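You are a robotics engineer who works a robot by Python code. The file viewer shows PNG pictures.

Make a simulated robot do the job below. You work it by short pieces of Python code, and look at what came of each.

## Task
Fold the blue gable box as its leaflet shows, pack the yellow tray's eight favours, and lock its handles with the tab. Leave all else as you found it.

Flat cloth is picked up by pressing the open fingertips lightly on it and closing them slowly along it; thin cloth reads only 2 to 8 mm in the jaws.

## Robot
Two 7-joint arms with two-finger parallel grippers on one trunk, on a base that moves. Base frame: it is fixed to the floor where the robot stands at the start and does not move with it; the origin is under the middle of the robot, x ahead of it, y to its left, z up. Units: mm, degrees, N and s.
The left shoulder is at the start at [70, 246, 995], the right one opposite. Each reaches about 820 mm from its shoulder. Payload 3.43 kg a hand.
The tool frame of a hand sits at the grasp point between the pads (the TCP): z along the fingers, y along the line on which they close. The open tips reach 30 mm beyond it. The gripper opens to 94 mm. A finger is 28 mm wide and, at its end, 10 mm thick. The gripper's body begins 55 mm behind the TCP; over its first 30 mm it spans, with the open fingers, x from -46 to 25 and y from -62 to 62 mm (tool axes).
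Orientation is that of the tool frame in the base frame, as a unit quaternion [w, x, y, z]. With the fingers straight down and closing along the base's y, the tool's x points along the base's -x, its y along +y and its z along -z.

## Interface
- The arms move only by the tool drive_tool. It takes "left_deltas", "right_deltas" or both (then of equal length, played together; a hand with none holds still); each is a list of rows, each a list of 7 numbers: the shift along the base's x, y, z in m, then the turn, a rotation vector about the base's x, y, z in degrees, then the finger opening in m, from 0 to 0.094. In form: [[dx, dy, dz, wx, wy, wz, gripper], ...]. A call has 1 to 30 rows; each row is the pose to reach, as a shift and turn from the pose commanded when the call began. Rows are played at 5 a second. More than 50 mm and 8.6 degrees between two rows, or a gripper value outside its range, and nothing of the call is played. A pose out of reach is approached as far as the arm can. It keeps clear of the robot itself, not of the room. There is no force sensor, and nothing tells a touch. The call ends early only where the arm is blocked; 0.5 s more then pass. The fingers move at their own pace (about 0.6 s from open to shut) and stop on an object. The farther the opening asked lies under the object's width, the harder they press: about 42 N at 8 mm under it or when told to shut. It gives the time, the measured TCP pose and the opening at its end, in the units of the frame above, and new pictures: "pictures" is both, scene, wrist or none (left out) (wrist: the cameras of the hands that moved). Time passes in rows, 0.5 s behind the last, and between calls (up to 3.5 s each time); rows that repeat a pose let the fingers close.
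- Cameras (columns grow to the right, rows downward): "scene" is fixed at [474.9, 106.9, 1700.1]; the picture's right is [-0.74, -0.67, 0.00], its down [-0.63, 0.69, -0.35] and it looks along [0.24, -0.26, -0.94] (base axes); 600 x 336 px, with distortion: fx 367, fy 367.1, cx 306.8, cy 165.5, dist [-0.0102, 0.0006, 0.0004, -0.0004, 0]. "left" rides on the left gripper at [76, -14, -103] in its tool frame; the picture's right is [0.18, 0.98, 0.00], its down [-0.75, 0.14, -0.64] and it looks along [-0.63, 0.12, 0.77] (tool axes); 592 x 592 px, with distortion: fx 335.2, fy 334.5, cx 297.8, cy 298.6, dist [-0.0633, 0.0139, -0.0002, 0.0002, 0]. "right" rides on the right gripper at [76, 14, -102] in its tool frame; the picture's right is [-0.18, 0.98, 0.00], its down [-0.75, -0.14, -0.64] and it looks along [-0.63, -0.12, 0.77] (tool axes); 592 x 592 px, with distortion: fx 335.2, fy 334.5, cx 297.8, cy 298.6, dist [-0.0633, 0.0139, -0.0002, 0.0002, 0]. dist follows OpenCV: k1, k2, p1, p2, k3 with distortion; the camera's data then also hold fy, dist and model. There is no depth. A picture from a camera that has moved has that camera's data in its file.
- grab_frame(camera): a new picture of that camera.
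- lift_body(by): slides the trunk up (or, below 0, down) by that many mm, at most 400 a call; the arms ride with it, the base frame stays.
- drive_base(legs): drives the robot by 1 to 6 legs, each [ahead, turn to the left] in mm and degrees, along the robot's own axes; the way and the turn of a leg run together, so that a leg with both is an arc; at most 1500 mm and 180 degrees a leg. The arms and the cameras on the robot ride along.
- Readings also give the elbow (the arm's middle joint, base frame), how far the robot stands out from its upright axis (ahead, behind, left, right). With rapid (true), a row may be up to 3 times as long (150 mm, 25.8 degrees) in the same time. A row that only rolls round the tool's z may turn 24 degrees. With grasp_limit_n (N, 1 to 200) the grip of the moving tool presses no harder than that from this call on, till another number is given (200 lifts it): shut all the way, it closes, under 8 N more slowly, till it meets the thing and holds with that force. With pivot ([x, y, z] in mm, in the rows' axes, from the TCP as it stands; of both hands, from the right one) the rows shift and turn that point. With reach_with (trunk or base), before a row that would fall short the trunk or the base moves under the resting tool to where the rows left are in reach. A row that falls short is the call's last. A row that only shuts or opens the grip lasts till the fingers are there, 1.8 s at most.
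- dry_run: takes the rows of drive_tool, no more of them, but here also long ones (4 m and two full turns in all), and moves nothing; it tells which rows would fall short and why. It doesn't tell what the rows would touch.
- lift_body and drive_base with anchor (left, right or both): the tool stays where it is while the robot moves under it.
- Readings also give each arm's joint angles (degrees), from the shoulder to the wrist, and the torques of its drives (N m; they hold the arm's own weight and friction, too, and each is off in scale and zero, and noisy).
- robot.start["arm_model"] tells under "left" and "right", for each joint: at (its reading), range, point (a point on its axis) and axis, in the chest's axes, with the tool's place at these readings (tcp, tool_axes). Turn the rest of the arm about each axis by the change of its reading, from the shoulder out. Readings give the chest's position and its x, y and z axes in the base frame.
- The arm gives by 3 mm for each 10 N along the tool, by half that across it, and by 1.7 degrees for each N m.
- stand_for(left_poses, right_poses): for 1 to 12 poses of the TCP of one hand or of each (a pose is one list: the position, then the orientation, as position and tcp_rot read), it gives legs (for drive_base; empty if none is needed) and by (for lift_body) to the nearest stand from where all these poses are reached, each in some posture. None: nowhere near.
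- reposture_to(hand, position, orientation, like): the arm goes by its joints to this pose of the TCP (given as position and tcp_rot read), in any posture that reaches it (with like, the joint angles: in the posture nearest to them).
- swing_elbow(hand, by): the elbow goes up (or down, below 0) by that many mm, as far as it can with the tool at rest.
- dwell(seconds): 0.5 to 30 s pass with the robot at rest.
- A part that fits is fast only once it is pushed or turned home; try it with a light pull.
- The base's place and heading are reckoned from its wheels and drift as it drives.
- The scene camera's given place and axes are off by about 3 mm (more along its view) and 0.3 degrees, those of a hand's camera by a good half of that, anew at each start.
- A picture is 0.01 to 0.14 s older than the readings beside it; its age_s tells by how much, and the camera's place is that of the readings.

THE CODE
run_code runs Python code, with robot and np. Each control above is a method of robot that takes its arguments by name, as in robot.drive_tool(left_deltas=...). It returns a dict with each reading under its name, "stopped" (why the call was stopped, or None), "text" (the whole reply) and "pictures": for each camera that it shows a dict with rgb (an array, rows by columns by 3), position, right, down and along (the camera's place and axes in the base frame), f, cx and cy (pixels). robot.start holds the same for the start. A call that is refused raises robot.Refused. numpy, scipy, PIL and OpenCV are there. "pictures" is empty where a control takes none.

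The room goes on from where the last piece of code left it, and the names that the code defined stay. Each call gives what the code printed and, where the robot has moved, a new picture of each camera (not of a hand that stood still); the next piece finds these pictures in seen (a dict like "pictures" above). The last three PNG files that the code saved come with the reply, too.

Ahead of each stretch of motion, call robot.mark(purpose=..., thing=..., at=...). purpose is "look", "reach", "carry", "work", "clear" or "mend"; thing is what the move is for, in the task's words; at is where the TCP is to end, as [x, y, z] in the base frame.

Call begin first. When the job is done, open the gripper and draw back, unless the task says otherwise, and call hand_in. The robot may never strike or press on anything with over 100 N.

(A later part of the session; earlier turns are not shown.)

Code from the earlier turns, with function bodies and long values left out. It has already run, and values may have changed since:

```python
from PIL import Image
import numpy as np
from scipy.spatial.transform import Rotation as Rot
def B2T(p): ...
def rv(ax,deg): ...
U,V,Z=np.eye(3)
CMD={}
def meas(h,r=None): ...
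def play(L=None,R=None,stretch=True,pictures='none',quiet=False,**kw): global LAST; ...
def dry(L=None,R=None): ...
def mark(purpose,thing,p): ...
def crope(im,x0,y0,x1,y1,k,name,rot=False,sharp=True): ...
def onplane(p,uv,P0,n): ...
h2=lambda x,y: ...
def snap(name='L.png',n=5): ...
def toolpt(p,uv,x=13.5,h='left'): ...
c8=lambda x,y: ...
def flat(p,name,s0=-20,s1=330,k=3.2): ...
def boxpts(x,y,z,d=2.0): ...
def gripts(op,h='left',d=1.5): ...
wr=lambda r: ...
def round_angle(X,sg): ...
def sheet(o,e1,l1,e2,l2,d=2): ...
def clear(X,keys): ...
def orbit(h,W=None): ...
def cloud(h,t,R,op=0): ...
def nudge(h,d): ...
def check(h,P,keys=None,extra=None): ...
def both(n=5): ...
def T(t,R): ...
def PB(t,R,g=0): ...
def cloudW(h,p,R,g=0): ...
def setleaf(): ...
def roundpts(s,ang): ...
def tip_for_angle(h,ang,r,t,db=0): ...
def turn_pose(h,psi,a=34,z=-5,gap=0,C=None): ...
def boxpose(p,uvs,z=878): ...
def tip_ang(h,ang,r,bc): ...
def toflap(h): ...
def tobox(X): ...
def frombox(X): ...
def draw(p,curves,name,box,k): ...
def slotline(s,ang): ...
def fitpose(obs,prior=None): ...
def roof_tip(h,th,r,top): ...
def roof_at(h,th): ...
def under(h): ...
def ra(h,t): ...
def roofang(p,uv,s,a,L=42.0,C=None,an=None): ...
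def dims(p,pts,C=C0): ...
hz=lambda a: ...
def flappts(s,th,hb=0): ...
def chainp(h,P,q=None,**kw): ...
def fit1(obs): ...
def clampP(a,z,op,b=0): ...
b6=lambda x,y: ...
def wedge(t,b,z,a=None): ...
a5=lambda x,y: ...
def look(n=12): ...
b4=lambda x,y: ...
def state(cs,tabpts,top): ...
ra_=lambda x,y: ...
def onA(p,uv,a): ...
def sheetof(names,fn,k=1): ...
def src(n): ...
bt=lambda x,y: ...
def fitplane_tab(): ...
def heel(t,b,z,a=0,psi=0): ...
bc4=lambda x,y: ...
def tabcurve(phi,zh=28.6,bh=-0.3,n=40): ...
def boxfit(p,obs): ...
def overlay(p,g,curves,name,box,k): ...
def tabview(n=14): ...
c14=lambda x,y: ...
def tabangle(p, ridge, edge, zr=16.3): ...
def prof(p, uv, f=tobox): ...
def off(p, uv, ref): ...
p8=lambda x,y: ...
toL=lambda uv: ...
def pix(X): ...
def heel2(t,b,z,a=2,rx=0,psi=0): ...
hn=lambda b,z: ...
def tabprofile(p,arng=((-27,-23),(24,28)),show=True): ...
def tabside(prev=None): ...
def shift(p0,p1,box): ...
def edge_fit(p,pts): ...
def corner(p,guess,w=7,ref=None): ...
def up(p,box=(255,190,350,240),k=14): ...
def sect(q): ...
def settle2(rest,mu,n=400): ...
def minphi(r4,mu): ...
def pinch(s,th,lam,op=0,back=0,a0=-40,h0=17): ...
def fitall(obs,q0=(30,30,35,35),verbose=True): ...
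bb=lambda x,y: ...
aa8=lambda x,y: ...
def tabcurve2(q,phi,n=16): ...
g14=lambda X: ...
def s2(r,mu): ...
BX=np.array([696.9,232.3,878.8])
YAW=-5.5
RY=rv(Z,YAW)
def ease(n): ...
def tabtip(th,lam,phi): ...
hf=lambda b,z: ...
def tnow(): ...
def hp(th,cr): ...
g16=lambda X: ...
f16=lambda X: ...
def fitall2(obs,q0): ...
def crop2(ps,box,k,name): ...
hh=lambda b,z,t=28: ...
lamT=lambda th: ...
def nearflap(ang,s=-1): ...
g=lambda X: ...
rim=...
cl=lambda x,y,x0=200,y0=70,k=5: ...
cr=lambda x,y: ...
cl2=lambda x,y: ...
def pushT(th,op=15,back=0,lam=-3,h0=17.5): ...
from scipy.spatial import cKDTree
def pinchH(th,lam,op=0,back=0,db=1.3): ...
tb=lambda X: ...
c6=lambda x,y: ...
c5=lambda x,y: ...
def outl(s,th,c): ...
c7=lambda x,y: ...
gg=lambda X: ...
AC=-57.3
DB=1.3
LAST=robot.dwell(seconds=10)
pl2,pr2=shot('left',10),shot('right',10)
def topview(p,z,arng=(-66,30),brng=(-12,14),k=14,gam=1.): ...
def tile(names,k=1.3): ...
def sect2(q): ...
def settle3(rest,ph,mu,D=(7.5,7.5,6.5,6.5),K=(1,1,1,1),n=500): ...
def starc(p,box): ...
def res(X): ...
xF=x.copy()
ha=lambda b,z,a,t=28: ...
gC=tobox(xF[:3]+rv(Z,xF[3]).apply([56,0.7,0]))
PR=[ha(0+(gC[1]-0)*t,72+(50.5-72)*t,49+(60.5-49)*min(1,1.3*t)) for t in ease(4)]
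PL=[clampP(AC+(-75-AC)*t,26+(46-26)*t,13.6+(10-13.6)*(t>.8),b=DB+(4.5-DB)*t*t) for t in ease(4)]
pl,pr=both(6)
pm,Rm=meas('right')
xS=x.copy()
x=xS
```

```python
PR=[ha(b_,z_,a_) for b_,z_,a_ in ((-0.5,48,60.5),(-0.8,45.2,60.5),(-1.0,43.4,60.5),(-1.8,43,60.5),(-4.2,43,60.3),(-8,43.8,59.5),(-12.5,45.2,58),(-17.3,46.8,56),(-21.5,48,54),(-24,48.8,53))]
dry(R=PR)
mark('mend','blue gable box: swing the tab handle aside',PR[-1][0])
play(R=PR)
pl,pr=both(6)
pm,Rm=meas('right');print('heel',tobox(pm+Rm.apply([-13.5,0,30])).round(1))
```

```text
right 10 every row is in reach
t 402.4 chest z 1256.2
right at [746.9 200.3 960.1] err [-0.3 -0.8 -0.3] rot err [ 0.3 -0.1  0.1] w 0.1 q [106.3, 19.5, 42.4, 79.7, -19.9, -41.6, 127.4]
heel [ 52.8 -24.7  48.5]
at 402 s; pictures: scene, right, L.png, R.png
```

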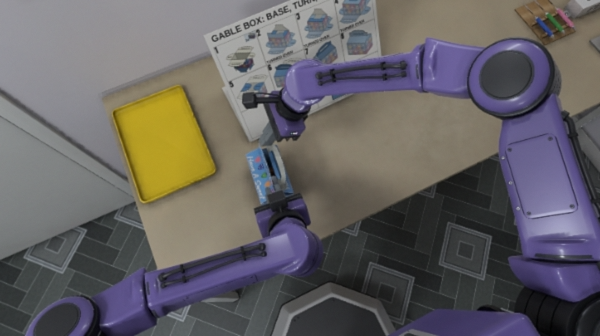

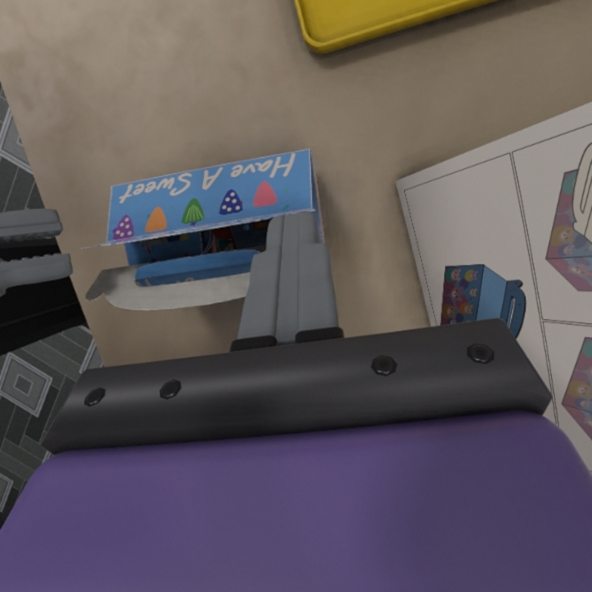

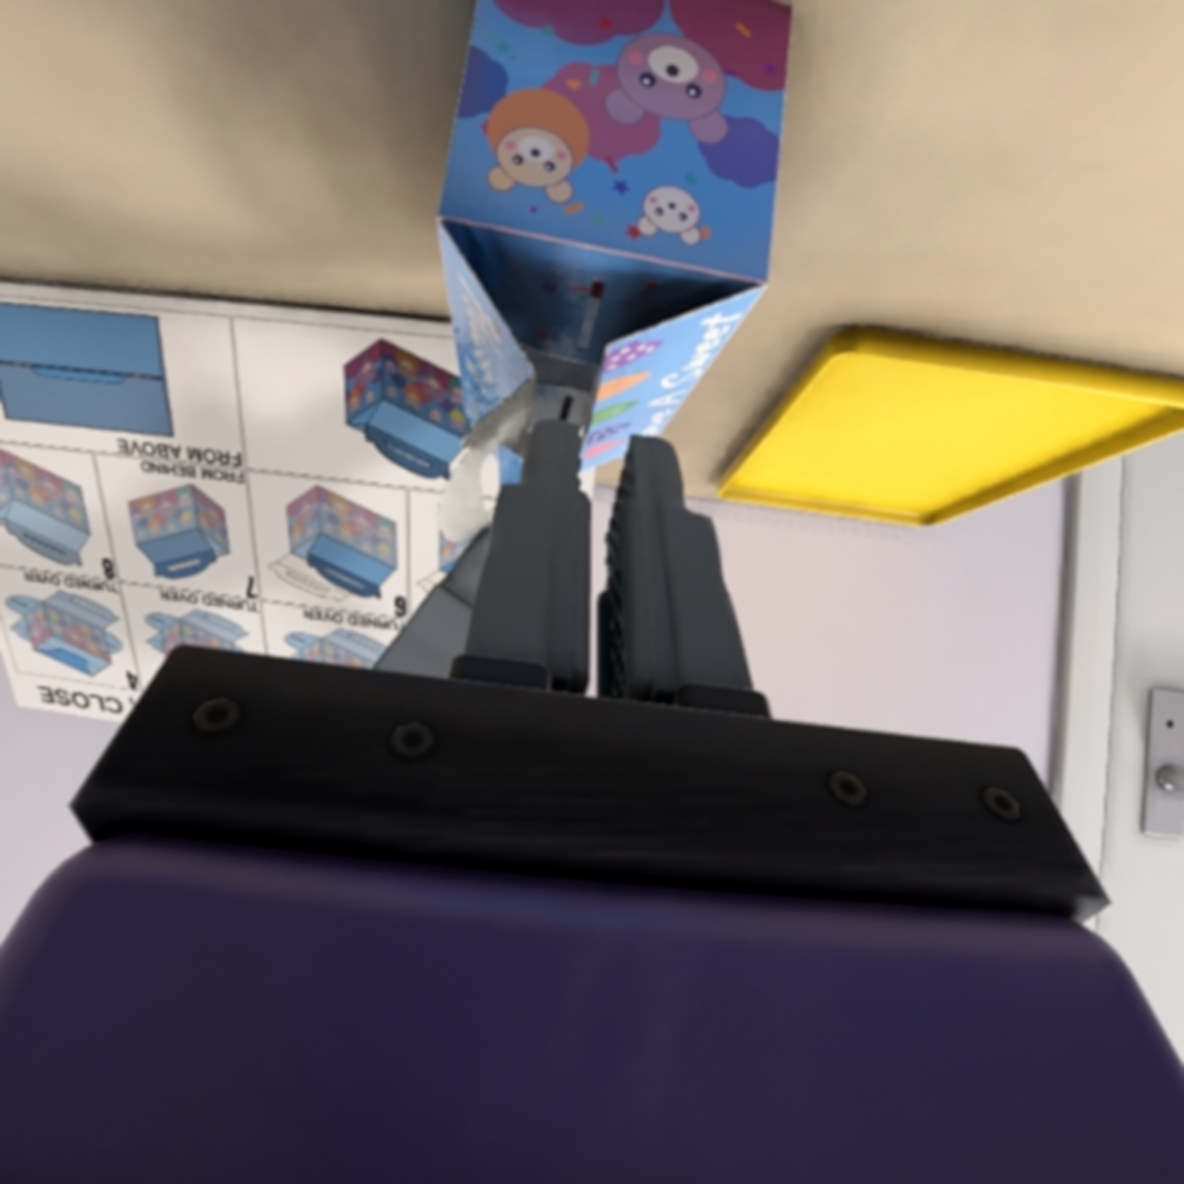

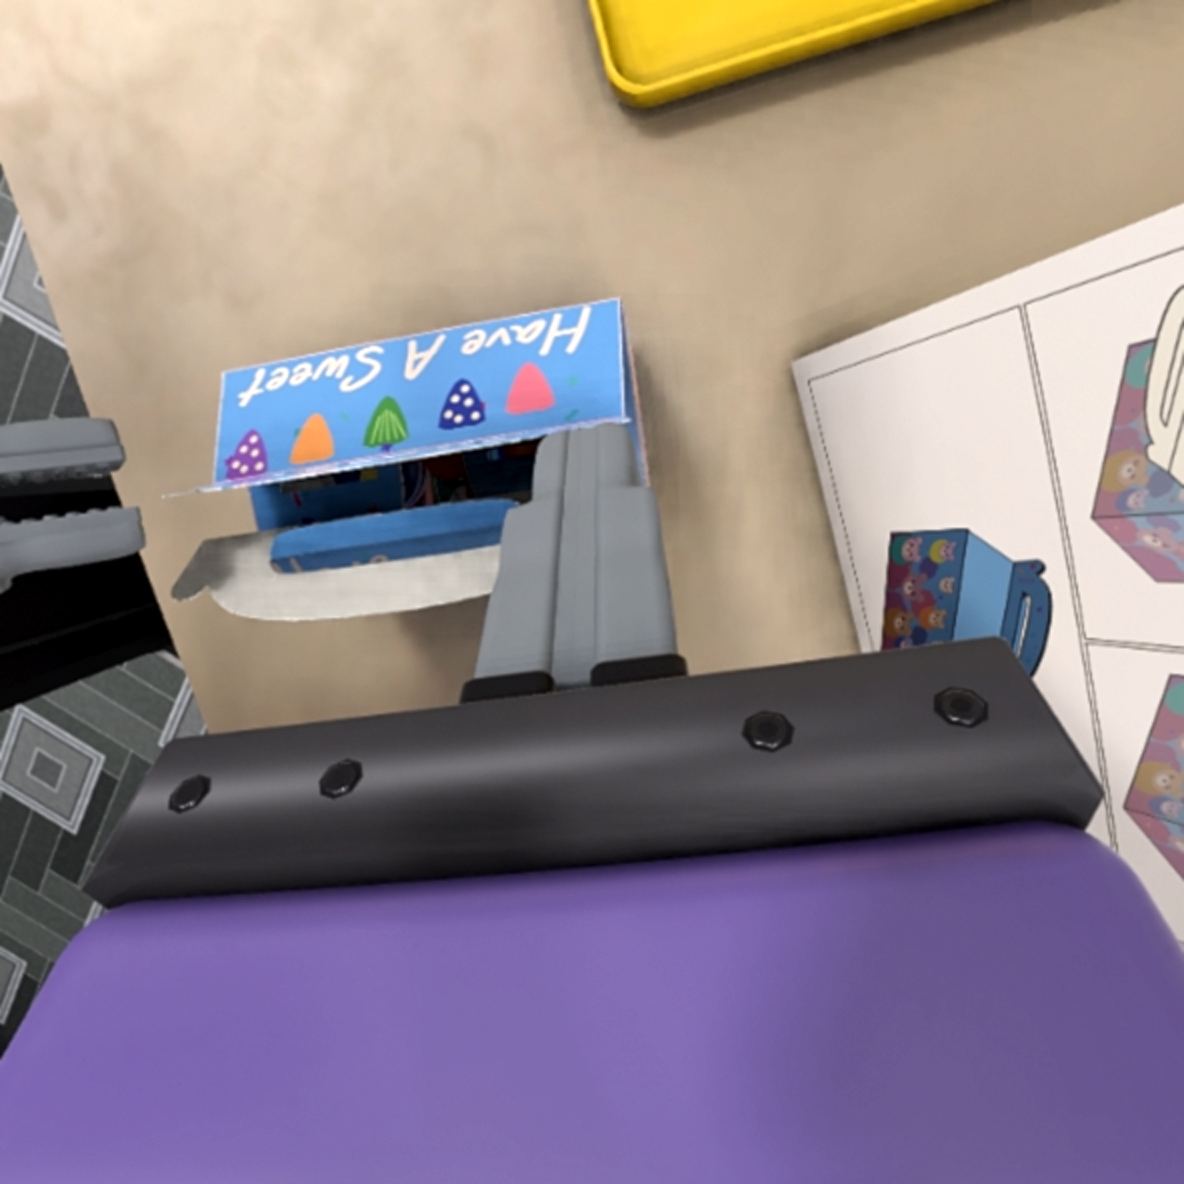

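```python
obs=[(pl,('h',-1,-60.7,0),h2(535,374)),(pl,('box',-63.6,38.75,0),h2(767,281)),(pl,('box',-63.6,-38.75,0),h2(439,217)),(pl,('h',1,-60.7,0),h2(607,342)),
(pr,('box',63.6,38.75,0),h2(620,297)),(pr,('box',-63.6,38.75,0),h2(221,372)),(pr,('h',-1,-51.6,18.9),h2(208,587)),(pr,('h',-1,-60.7,0),h2(203,541)),(pr,('h',1,-60.7,0),h2(214,486))]
x=fitall2(obs,np.array([38,59,72,55.]))
pm,Rm=meas('left');print('corner',tb(pm+Rm.apply([13.5,0,30])))
def endp(s,th,lam,op=0,back=0,db=0.,h0=11,a0=-57.5):
    p,R,o=pinch(s,th,lam,op,back,a0,h0);return (p+RY.apply([0,0.9+db,0.3]),R,o)
for th,lam in ((59,-3),(70,-2),(80,-1),(90,0),(96,0)):
    p=endp(1,th,lam);F,_=cloudW('left',p[0],p[1],0);F=F-[-1.2,1.3,.5]
    print(th,cKDTree(flappts(-1,34,77)).query(F)[0].min().round(1),F[:,2].min().round(1))
```

```text
box [695.  232.4 878.5  -5.9] roll,pitch [0.2 0.5] roofs [39.3 58.9] creases [77. 55.] sd [ 0.4  0.4  1.7 60.   0.3  0.5] cams [0.6, -0.5, 0.1, -0.0, -0.0, -0.1, -0.6, 0.5, -0.1, 0.1, 0.1, 0.0] max 1.0
corner [-73.4   4.3  47.1]
59 7.6 32.2
70 4.1 25.1
80 2.4 18.1
90 2.2 10.9
96 1.9 6.5
at 402 s; pictures: none, as the robot has not moved
```

```python
PR=[ha(-25.5,48.8,53),ha(-27.5,48.8,53),ha(-29,48.8,53)]
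p0=CMD['left'];p1=endp(1,59,-3,10,db=1.0)
PL=[(p0[0]+(p1[0]-p0[0])*t,Rot.from_rotvec((p1[1]*p0[1].inv()).as_rotvec()*t)*p0[1],10) for t in ease(4)]
PL+=[endp(1,59,-3,0),endp(1,59,-3,0)]+[endp(1,59+(94-59)*t,-3+2*t) for t in ease(6)]
dry(L=PL,R=PR)
mark('mend','blue gable box: crease the roof with the hole deeper',PL[-1][0])
play(L=PL,R=PR,stretch=False)
pl,pr=both(6)
print(LAST['left_joint torques'])
def flapview(p,name='o1.png'):
    p2=dict(p);p2['rgb']=(np.clip((p['rgb']/255.)**.55,0,1)*255).astype(np.uint8)
    cu=[(nearflap(a_,s_),c) for s_ in (1,-1) for a_,c in ((120,(255,255,0)),(135,(0,255,0)),(145,(255,0,0)),(155,(255,0,255)))]
    overlay(p2,lambda X:x[:3]+rv(Z,x[3]).apply(X),cu+[(rim,(255,255,255))],name,(100,135,335,300),6)
flapview(pr)
```

```text
left 12 every row is in reach
right 3 every row is in reach
t 406.0 chest z 1256.0
left at [627.9 236.9 924.4] err [-0.4  0.2  6.4] rot err [-0.9 -0.3 -0.2] w 0.2 q [61.2, 20.3, 81.4, 109.7, -18.7, 100.6, -117.6]
right at [744.7 195.3 960.9] err [-2.  -0.9  0.5] rot err [ 0.2 -0.1  0.2] w 0.1 q [106.5, 20.3, 42.1, 80.3, -20.0, -41.7, 127.1]
[6.46, -1.12, 1.75, 2.52, 1.13, 0.04, -0.28]
at 407 s; pictures: scene, right, left, L.png, R.png, o1.png
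```

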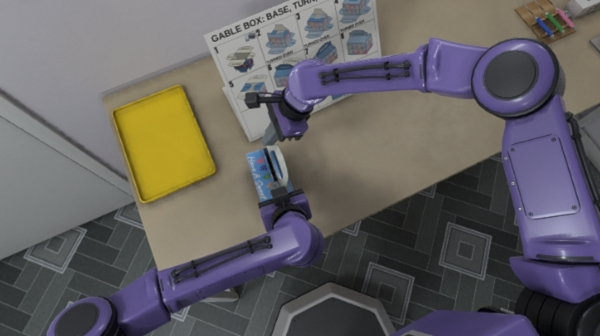

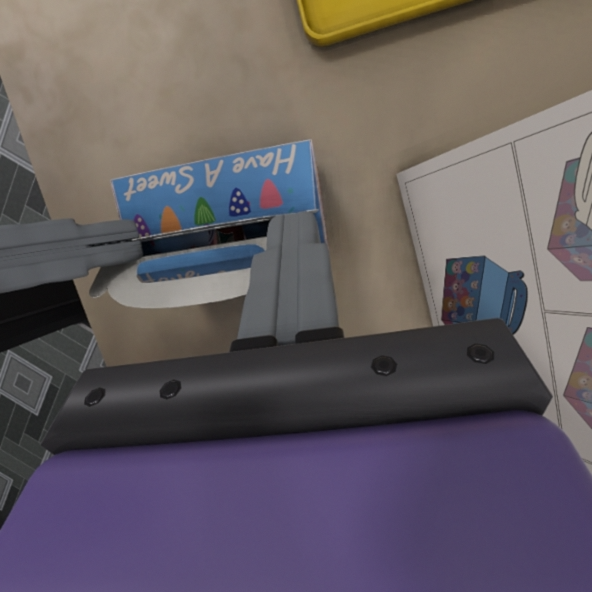

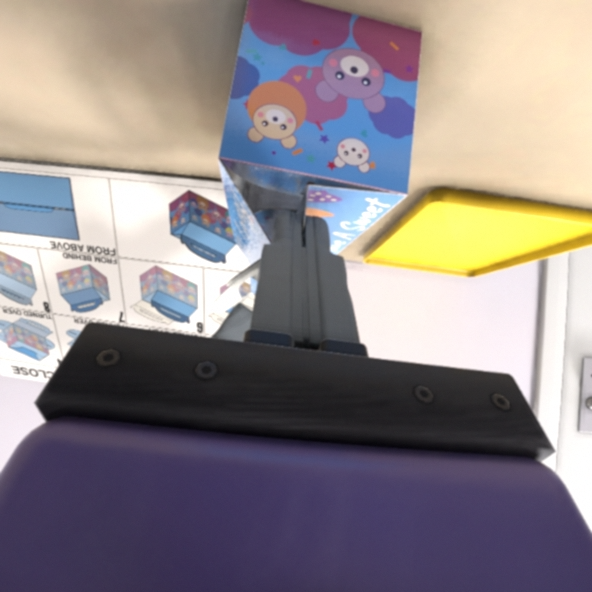

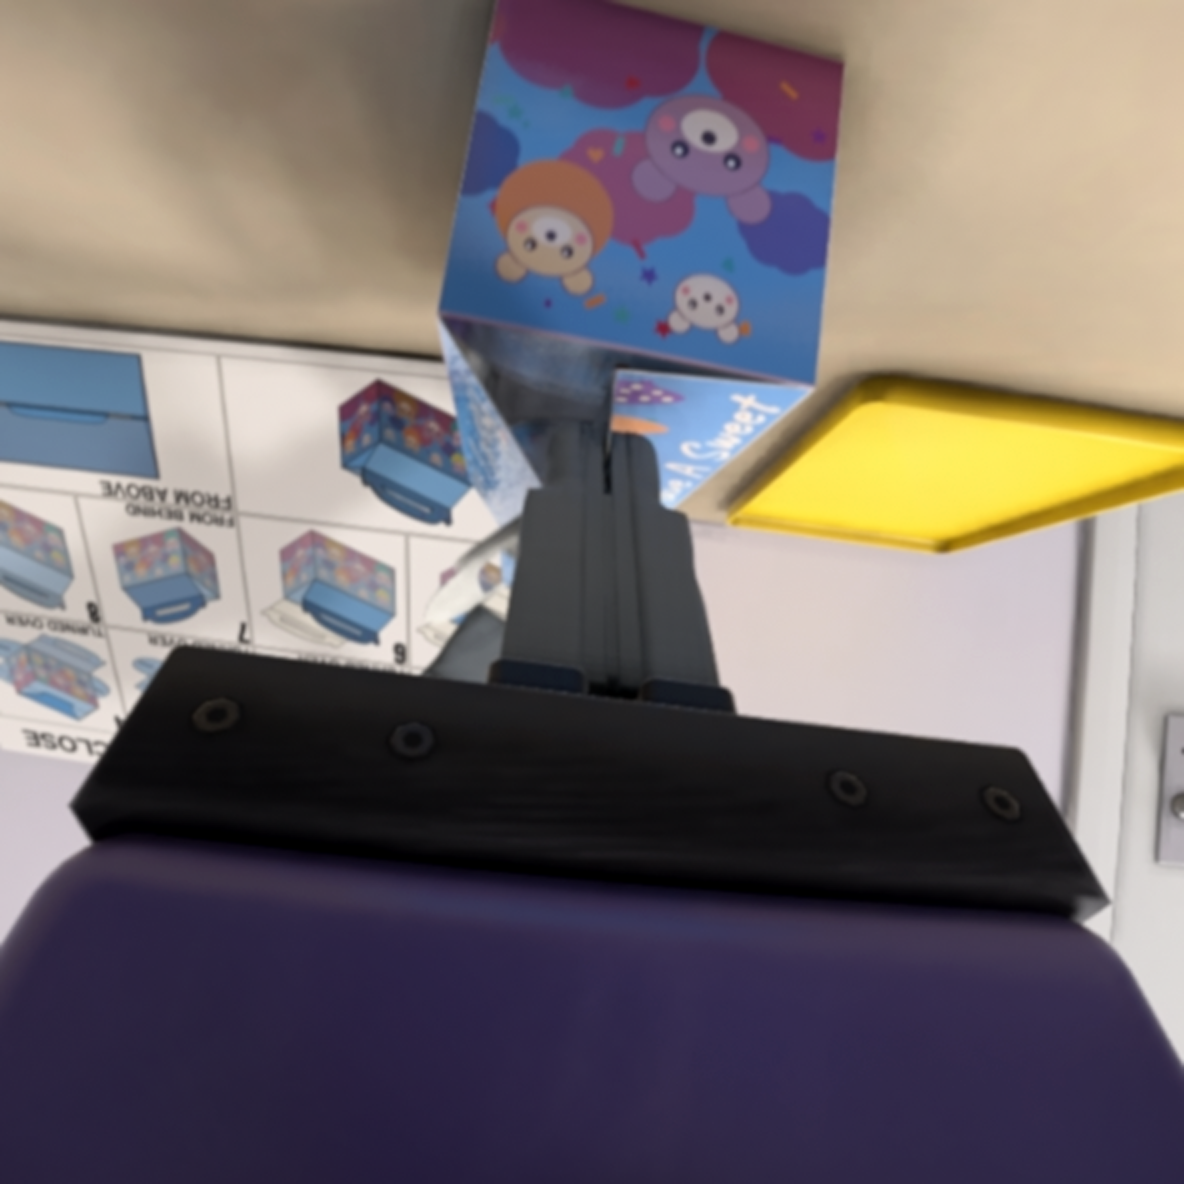

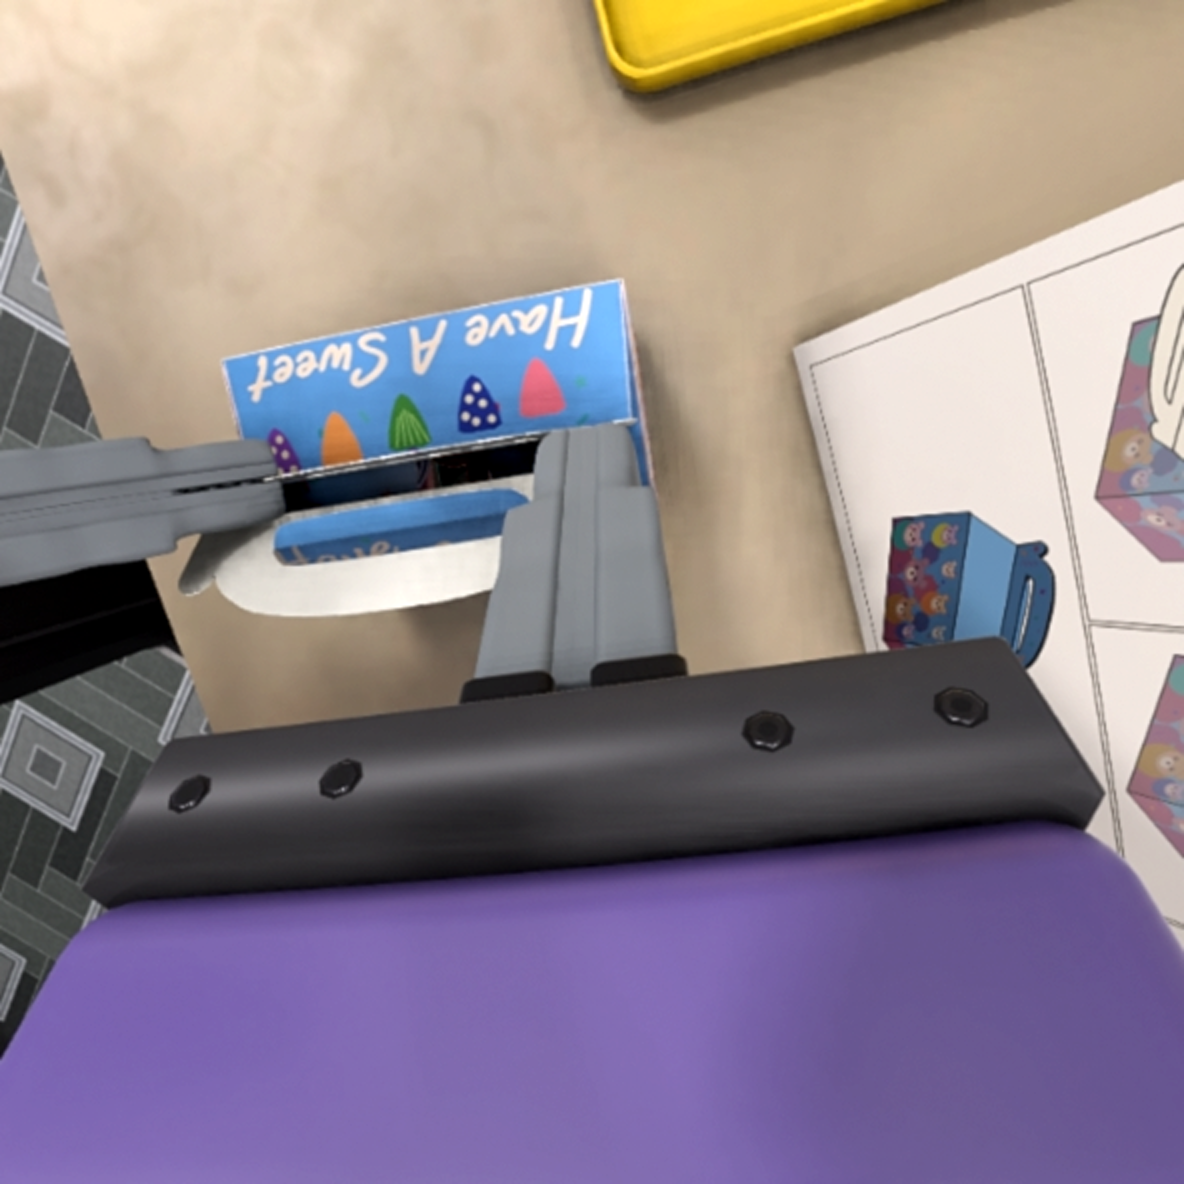

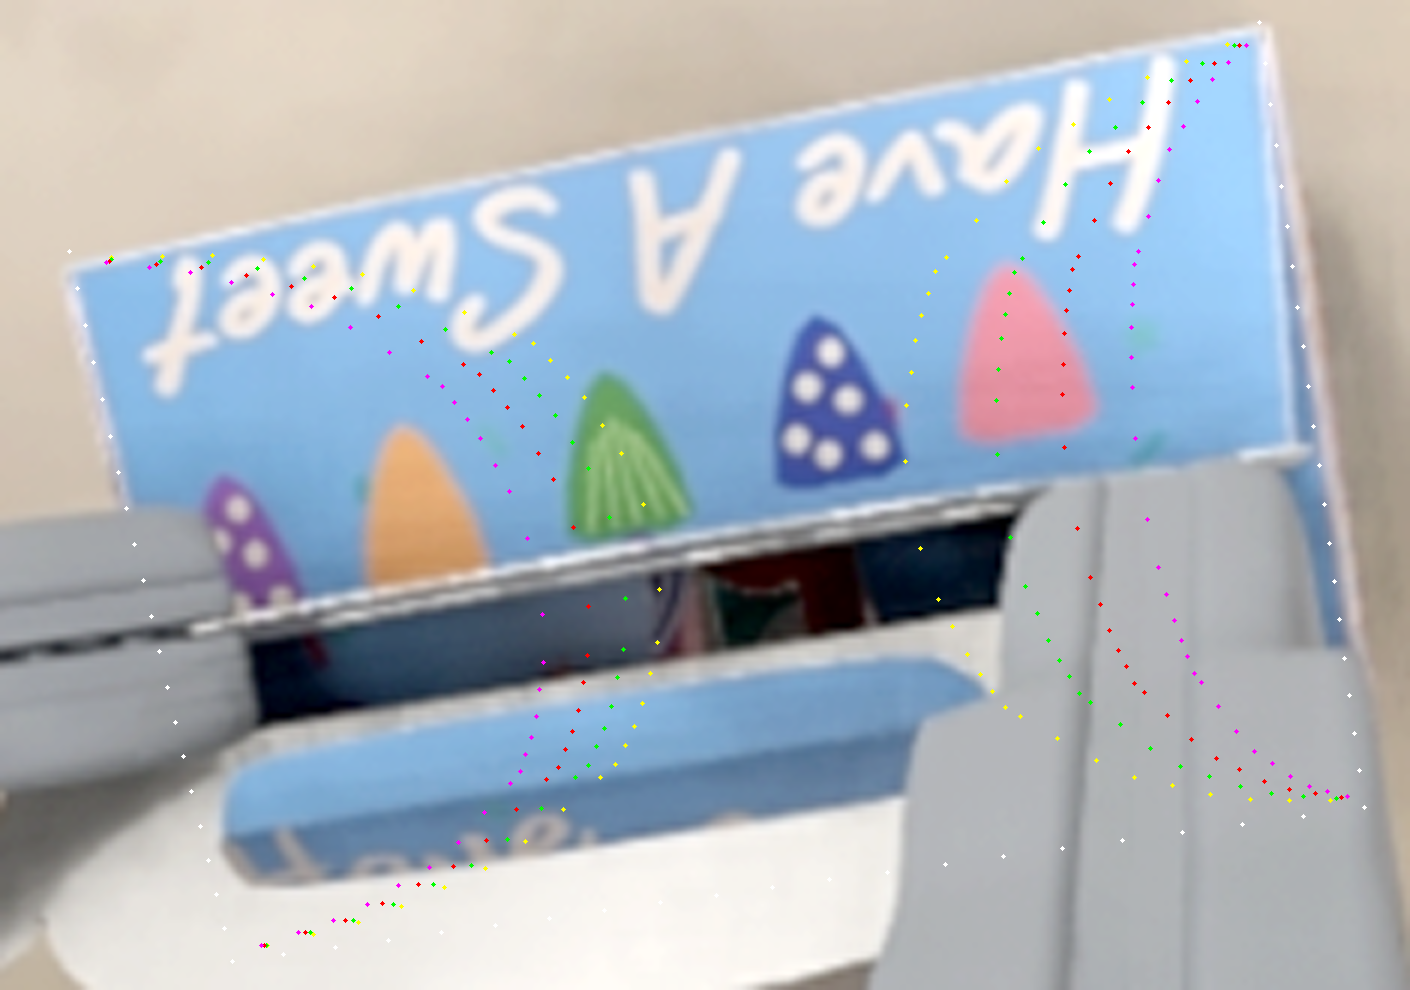

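```python
crope(pl['rgb'],195,140,345,345,7,'cL.png')
obs=[(pl,('box',-63.6,38.75,0),h2(815,386)),(pl,('box',-63.6,-38.75,0),h2(440,314)),(pl,('h',1,-60.7,0),h2(614,370)),(pl,('box',-63.6,38.75,-79.3),h2(844,64)),
(pr,('box',63.6,38.75,0),h2(623,279)),(pr,('box',-63.6,38.75,0),h2(221,359)),(pr,('h',-1,-51.6,18.9),h2(215,577)),(pr,('h',-1,-60.7,0),h2(206,533))]
x=fitall2(obs,np.array([38,85,85,85.]))
pm,Rm=meas('left');print('corner',tb(pm+Rm.apply([13.5,0,30])),'step',tb(pm+Rm.apply([13.5,-14,2])),tb(pm+Rm.apply([-13.5,-14,2])))
pm,Rm=meas('right');print('heel',tb(pm+Rm.apply([-13.5,0,30])))
gg=lambda X:x[:3]+(rv(Z,x[3])*rv(U,x[8])*rv(V,x[9])).apply(X)
def edge(s,th): t=np.radians(th);return np.array([[-63.6+2.9*r/42,s*(38.75-r*np.sin(t)),r*np.cos(t)] for r in np.arange(0,42.1,3)])
overlay(pl,gg,[(edge(-1,t_),c_) for t_,c_ in ((30,(255,255,0)),(35,(0,255,0)),(40,(255,0,0)))],'o1.png',(195,140,345,345),7)
```

```text
box [696.  231.9 879.5  -5.5] roll,pitch [ 1.2 -0.3] roofs [38.9 85.1] creases [78.7 85. ] sd [ 0.8  0.4  2.  60.   0.2  0.3] cams [0.0, -1.2, 0.1, 0.1, 0.1, -0.1, -0.0, 1.2, -0.2, 0.0, -0.1, -0.1] max 1.7
corner [-56.3  -1.5  14.3] step [-76.3 -15.5  33.9] [-57.4 -15.6  53.1]
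heel [ 52.  -29.5  48.6]
at 407 s; pictures: cL.png, o1.png
```

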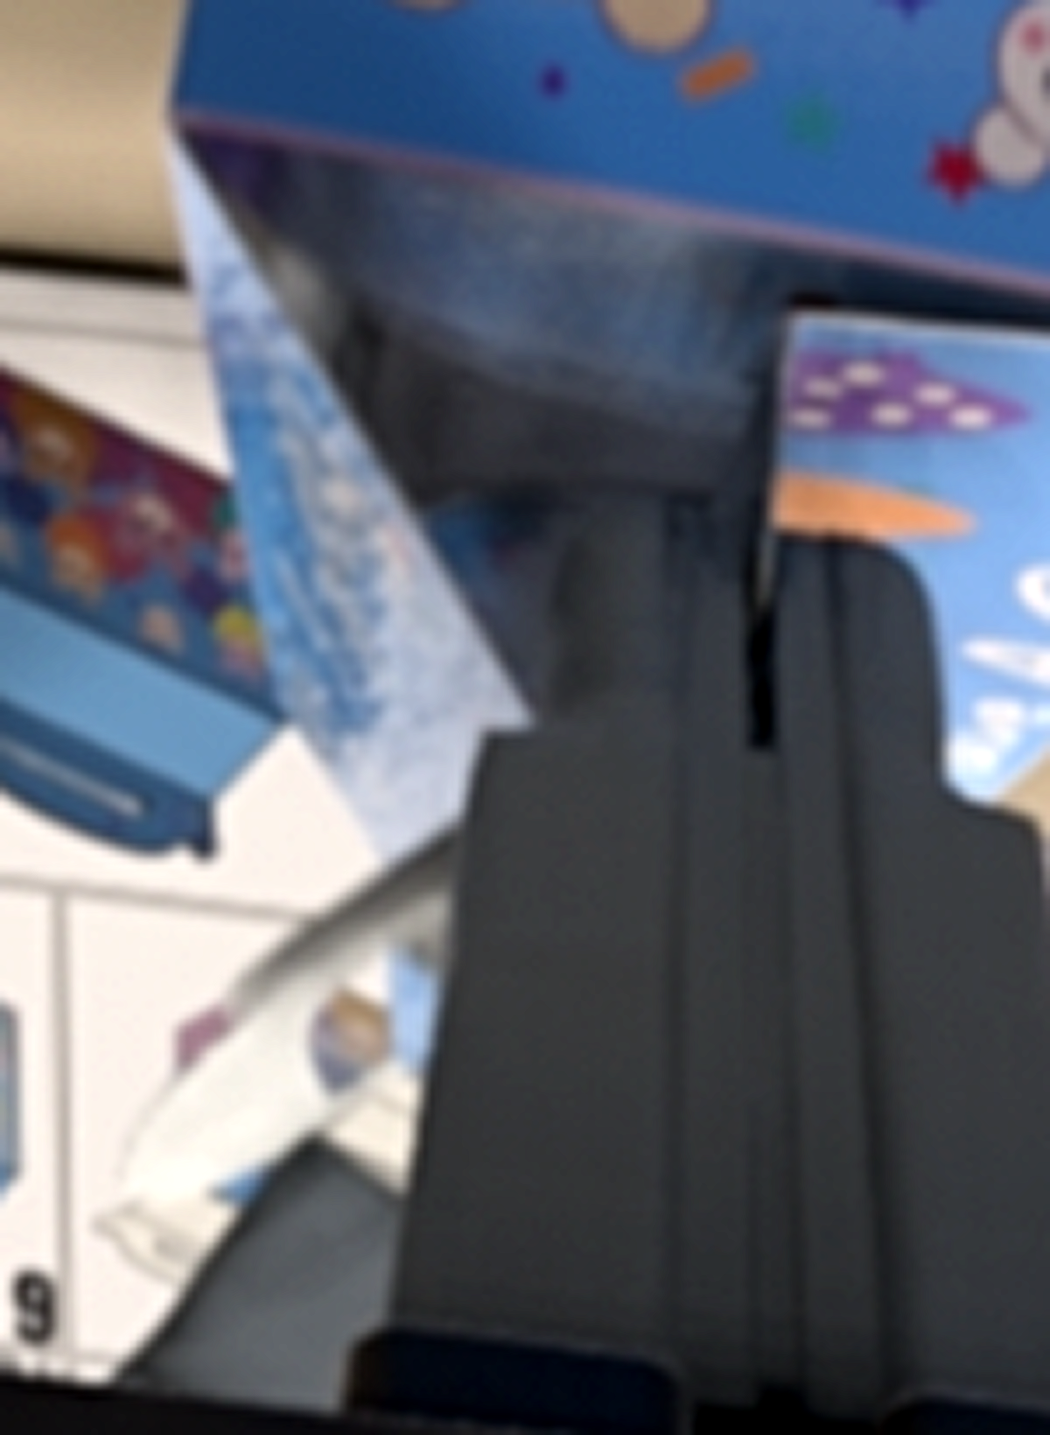

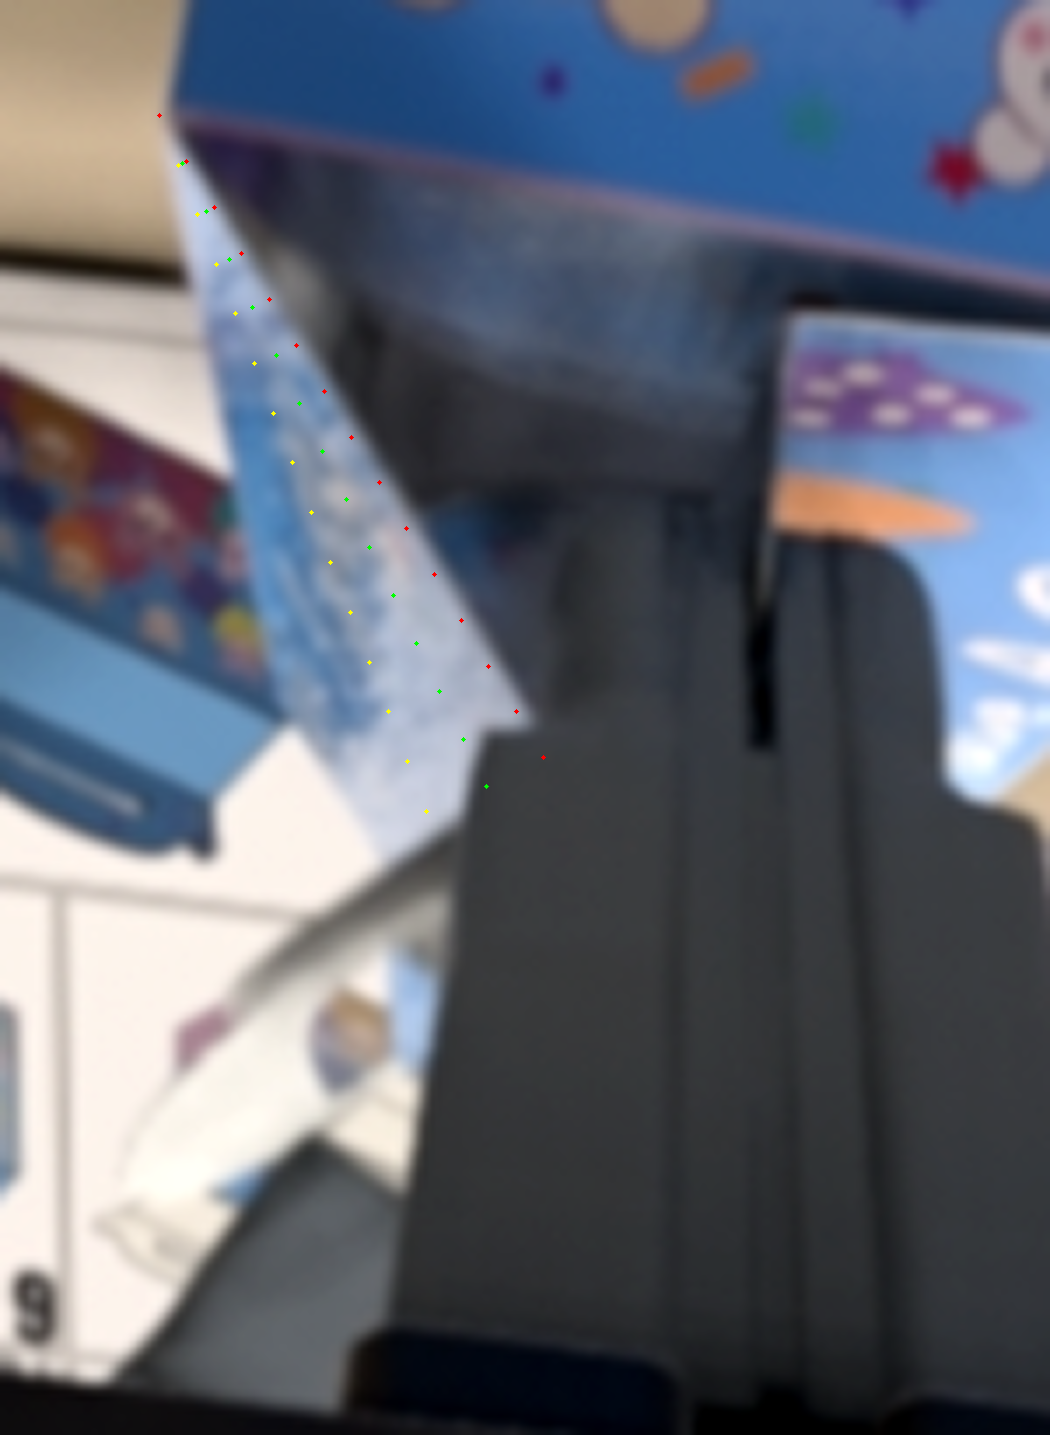

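```python
PL=[endp(1,88,-1.3),endp(1,82,-1.7),endp(1,80,-1.8)]
PR=[CMD['right']]+[ha(b_,z_,a_) for b_,z_,a_ in ((-26,48,54),(-19,45,56),(-12.5,40,57),(-8.5,35,57),(-8,32,57),(-10.5,31.6,57),(-12.5,32.4,57),(-14.5,33.4,57),(-16,34,57))]
dry(L=PL,R=PR)
mark('mend','blue gable box: hold the tab roof aside at its ridge',PR[-1][0])
play(L=PL,R=PR,stretch=False)
pl,pr=both(6)
print(LAST['left_joint torques'])
```

```text
left 3 every row is in reach
right 10 every row is in reach
t 408.9 chest z 1255.8
left at [629.8 236.6 927.8] err [ 1.5  0.  -0.4] rot err [-0.2  0.1 -0.2] w 0.3 q [62.6, 19.8, 80.9, 109.9, -17.8, 102.3, -118.8]
right at [750.5 208.4 944.8] err [-1.4 -0.4 -0.8] rot err [0.3 0.  0.2] w 0.1 q [103.1, 18.0, 43.5, 76.4, -20.6, -41.7, 127.3]
[12.8, -1.19, 7.67, 4.63, -0.86, -0.21, 0.07]
at 409 s; pictures: scene, right, left, L.png, R.png
```

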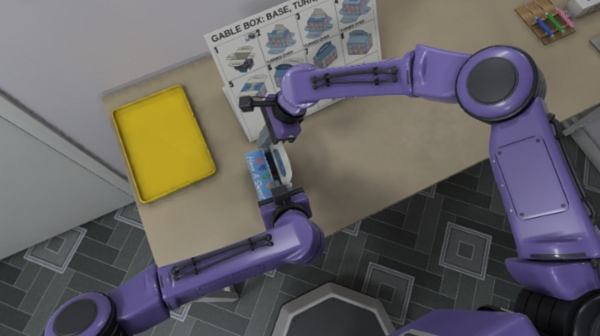

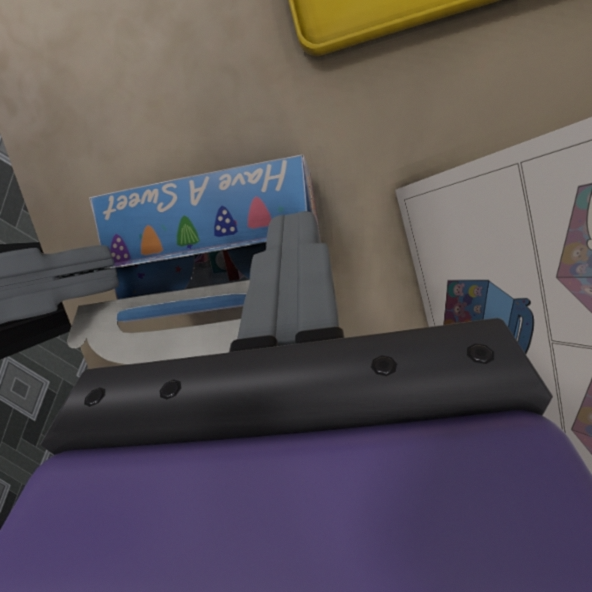

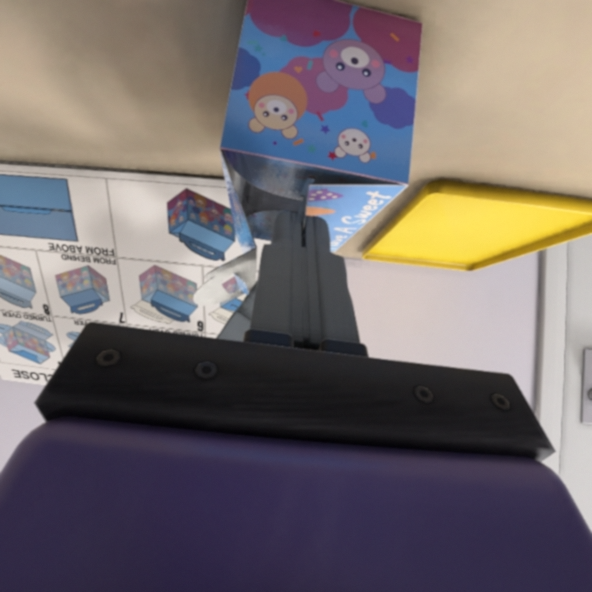

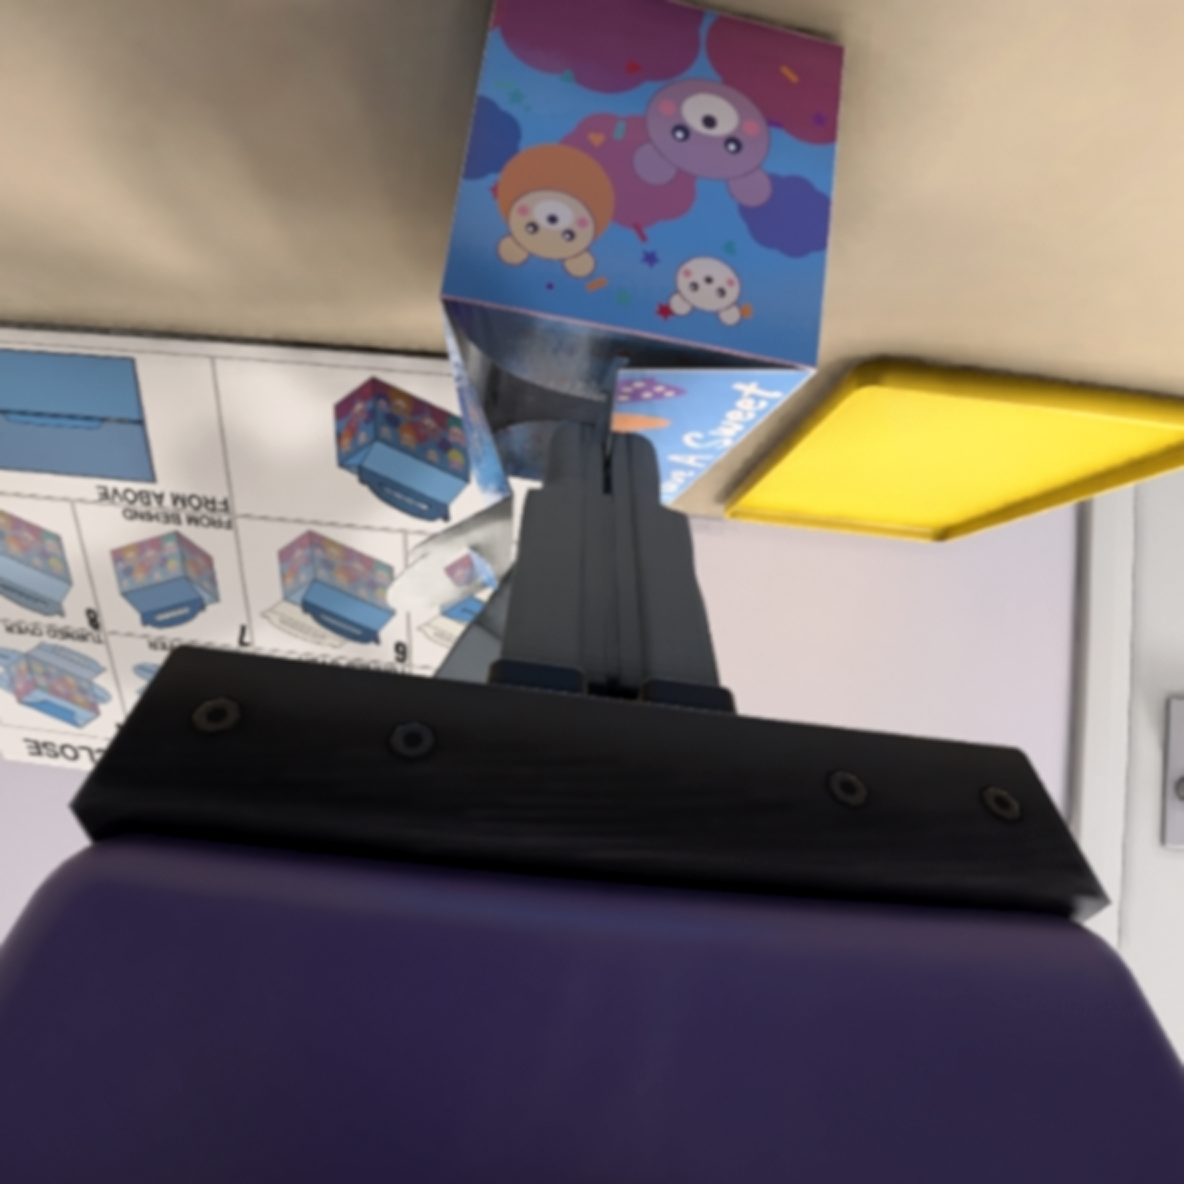

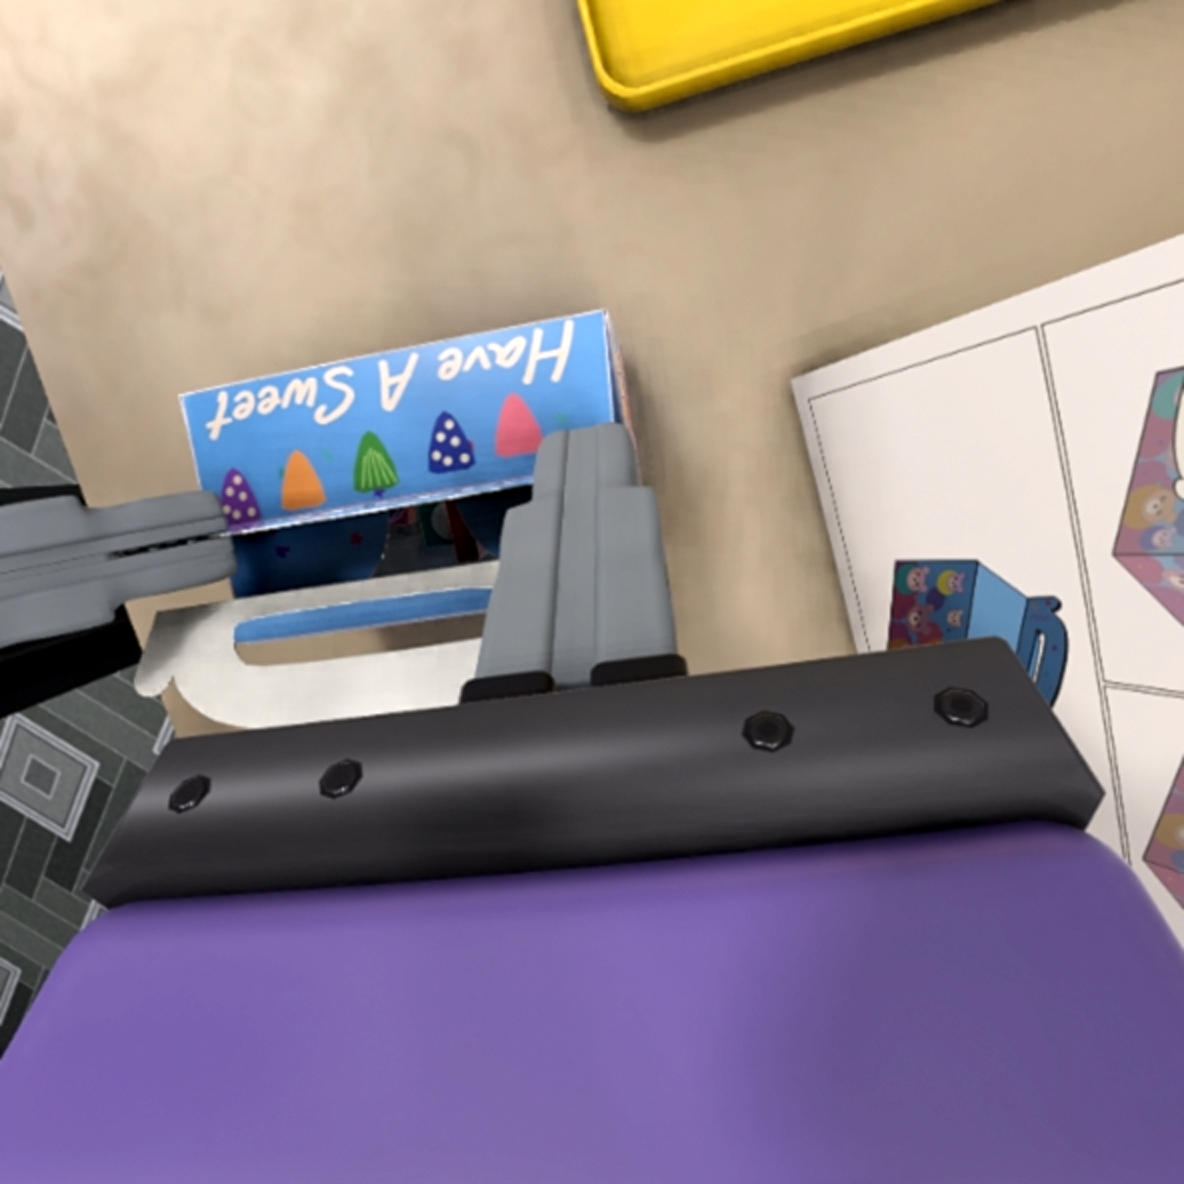

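```python
obs=[(pl,('box',-63.6,38.75,0),h2(817,369)),(pl,('box',-63.6,-38.75,0),h2(442,295)),(pl,('h',1,-60.7,0),h2(617,370)),(pl,('h',-1,-60.7,0),h2(512,496)),(pl,('box',-63.6,38.75,-79.3),h2(844,47)),
(pr,('box',63.6,38.75,0),h2(605,310)),(pr,('box',-63.6,38.75,0),h2(178,395)),(pr,('h',-1,-51.6,18.9),h2(172,677)),(pr,('h',-1,-60.7,0),h2(157,613))]
x=fitall2(obs,np.array([28,80,75,80.]))
pm,Rm=meas('right');print('heel',tb(pm+Rm.apply([-13.5,0,30])))
PL=[endp(1,80+(94.5-80)*t,-1.8+1.3*t) for t in ease(4)]
mark('mend','blue gable box: crease the roof with the hole deeper',PL[-1][0])
play(L=PL)
pl,pr=both(6)
print(LAST['left_joint torques'])
def flapview(p,name='o1.png',box=(80,145,315,310)):
    p2=dict(p);p2['rgb']=(np.clip((p['rgb']/255.)**.55,0,1)*255).astype(np.uint8)
    cu=[(nearflap(a_,s_),c) for s_ in (1,-1) for a_,c in ((120,(255,255,0)),(135,(0,255,0)),(145,(255,0,0)),(155,(255,0,255)))]
    overlay(p2,lambda X:x[:3]+rv(Z,x[3]).apply(X),cu+[(rim,(255,255,255))],name,box,6)
flapview(pr)
```

```text
box [695.8 233.7 879.3  -5.5] roll,pitch [ 2.4 -0.2] roofs [28.  79.7] creases [77.8 80. ] sd [ 0.4  0.4  1.7 60.   0.2  0.3] cams [-0.4, -0.3, 0.1, 0.1, 0.1, -0.0, 0.4, 0.3, -0.1, -0.1, -0.1, -0.1] max 1.5
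heel [ 56.9 -17.7  32.7]
t 410.3 chest z 1255.8
left at [629.8 235.8 918.7] err [ 1.4 -1.3  1. ] rot err [ 0.3 -0.1 -0.1] w 0.3 q [61.3, 20.2, 80.5, 109.1, -18.4, 100.2, -117.0]
[11.43, -1.85, 6.91, 4.17, -0.66, -0.39, 0.11]
at 411 s; pictures: scene, left, L.png, R.png, o1.png
```

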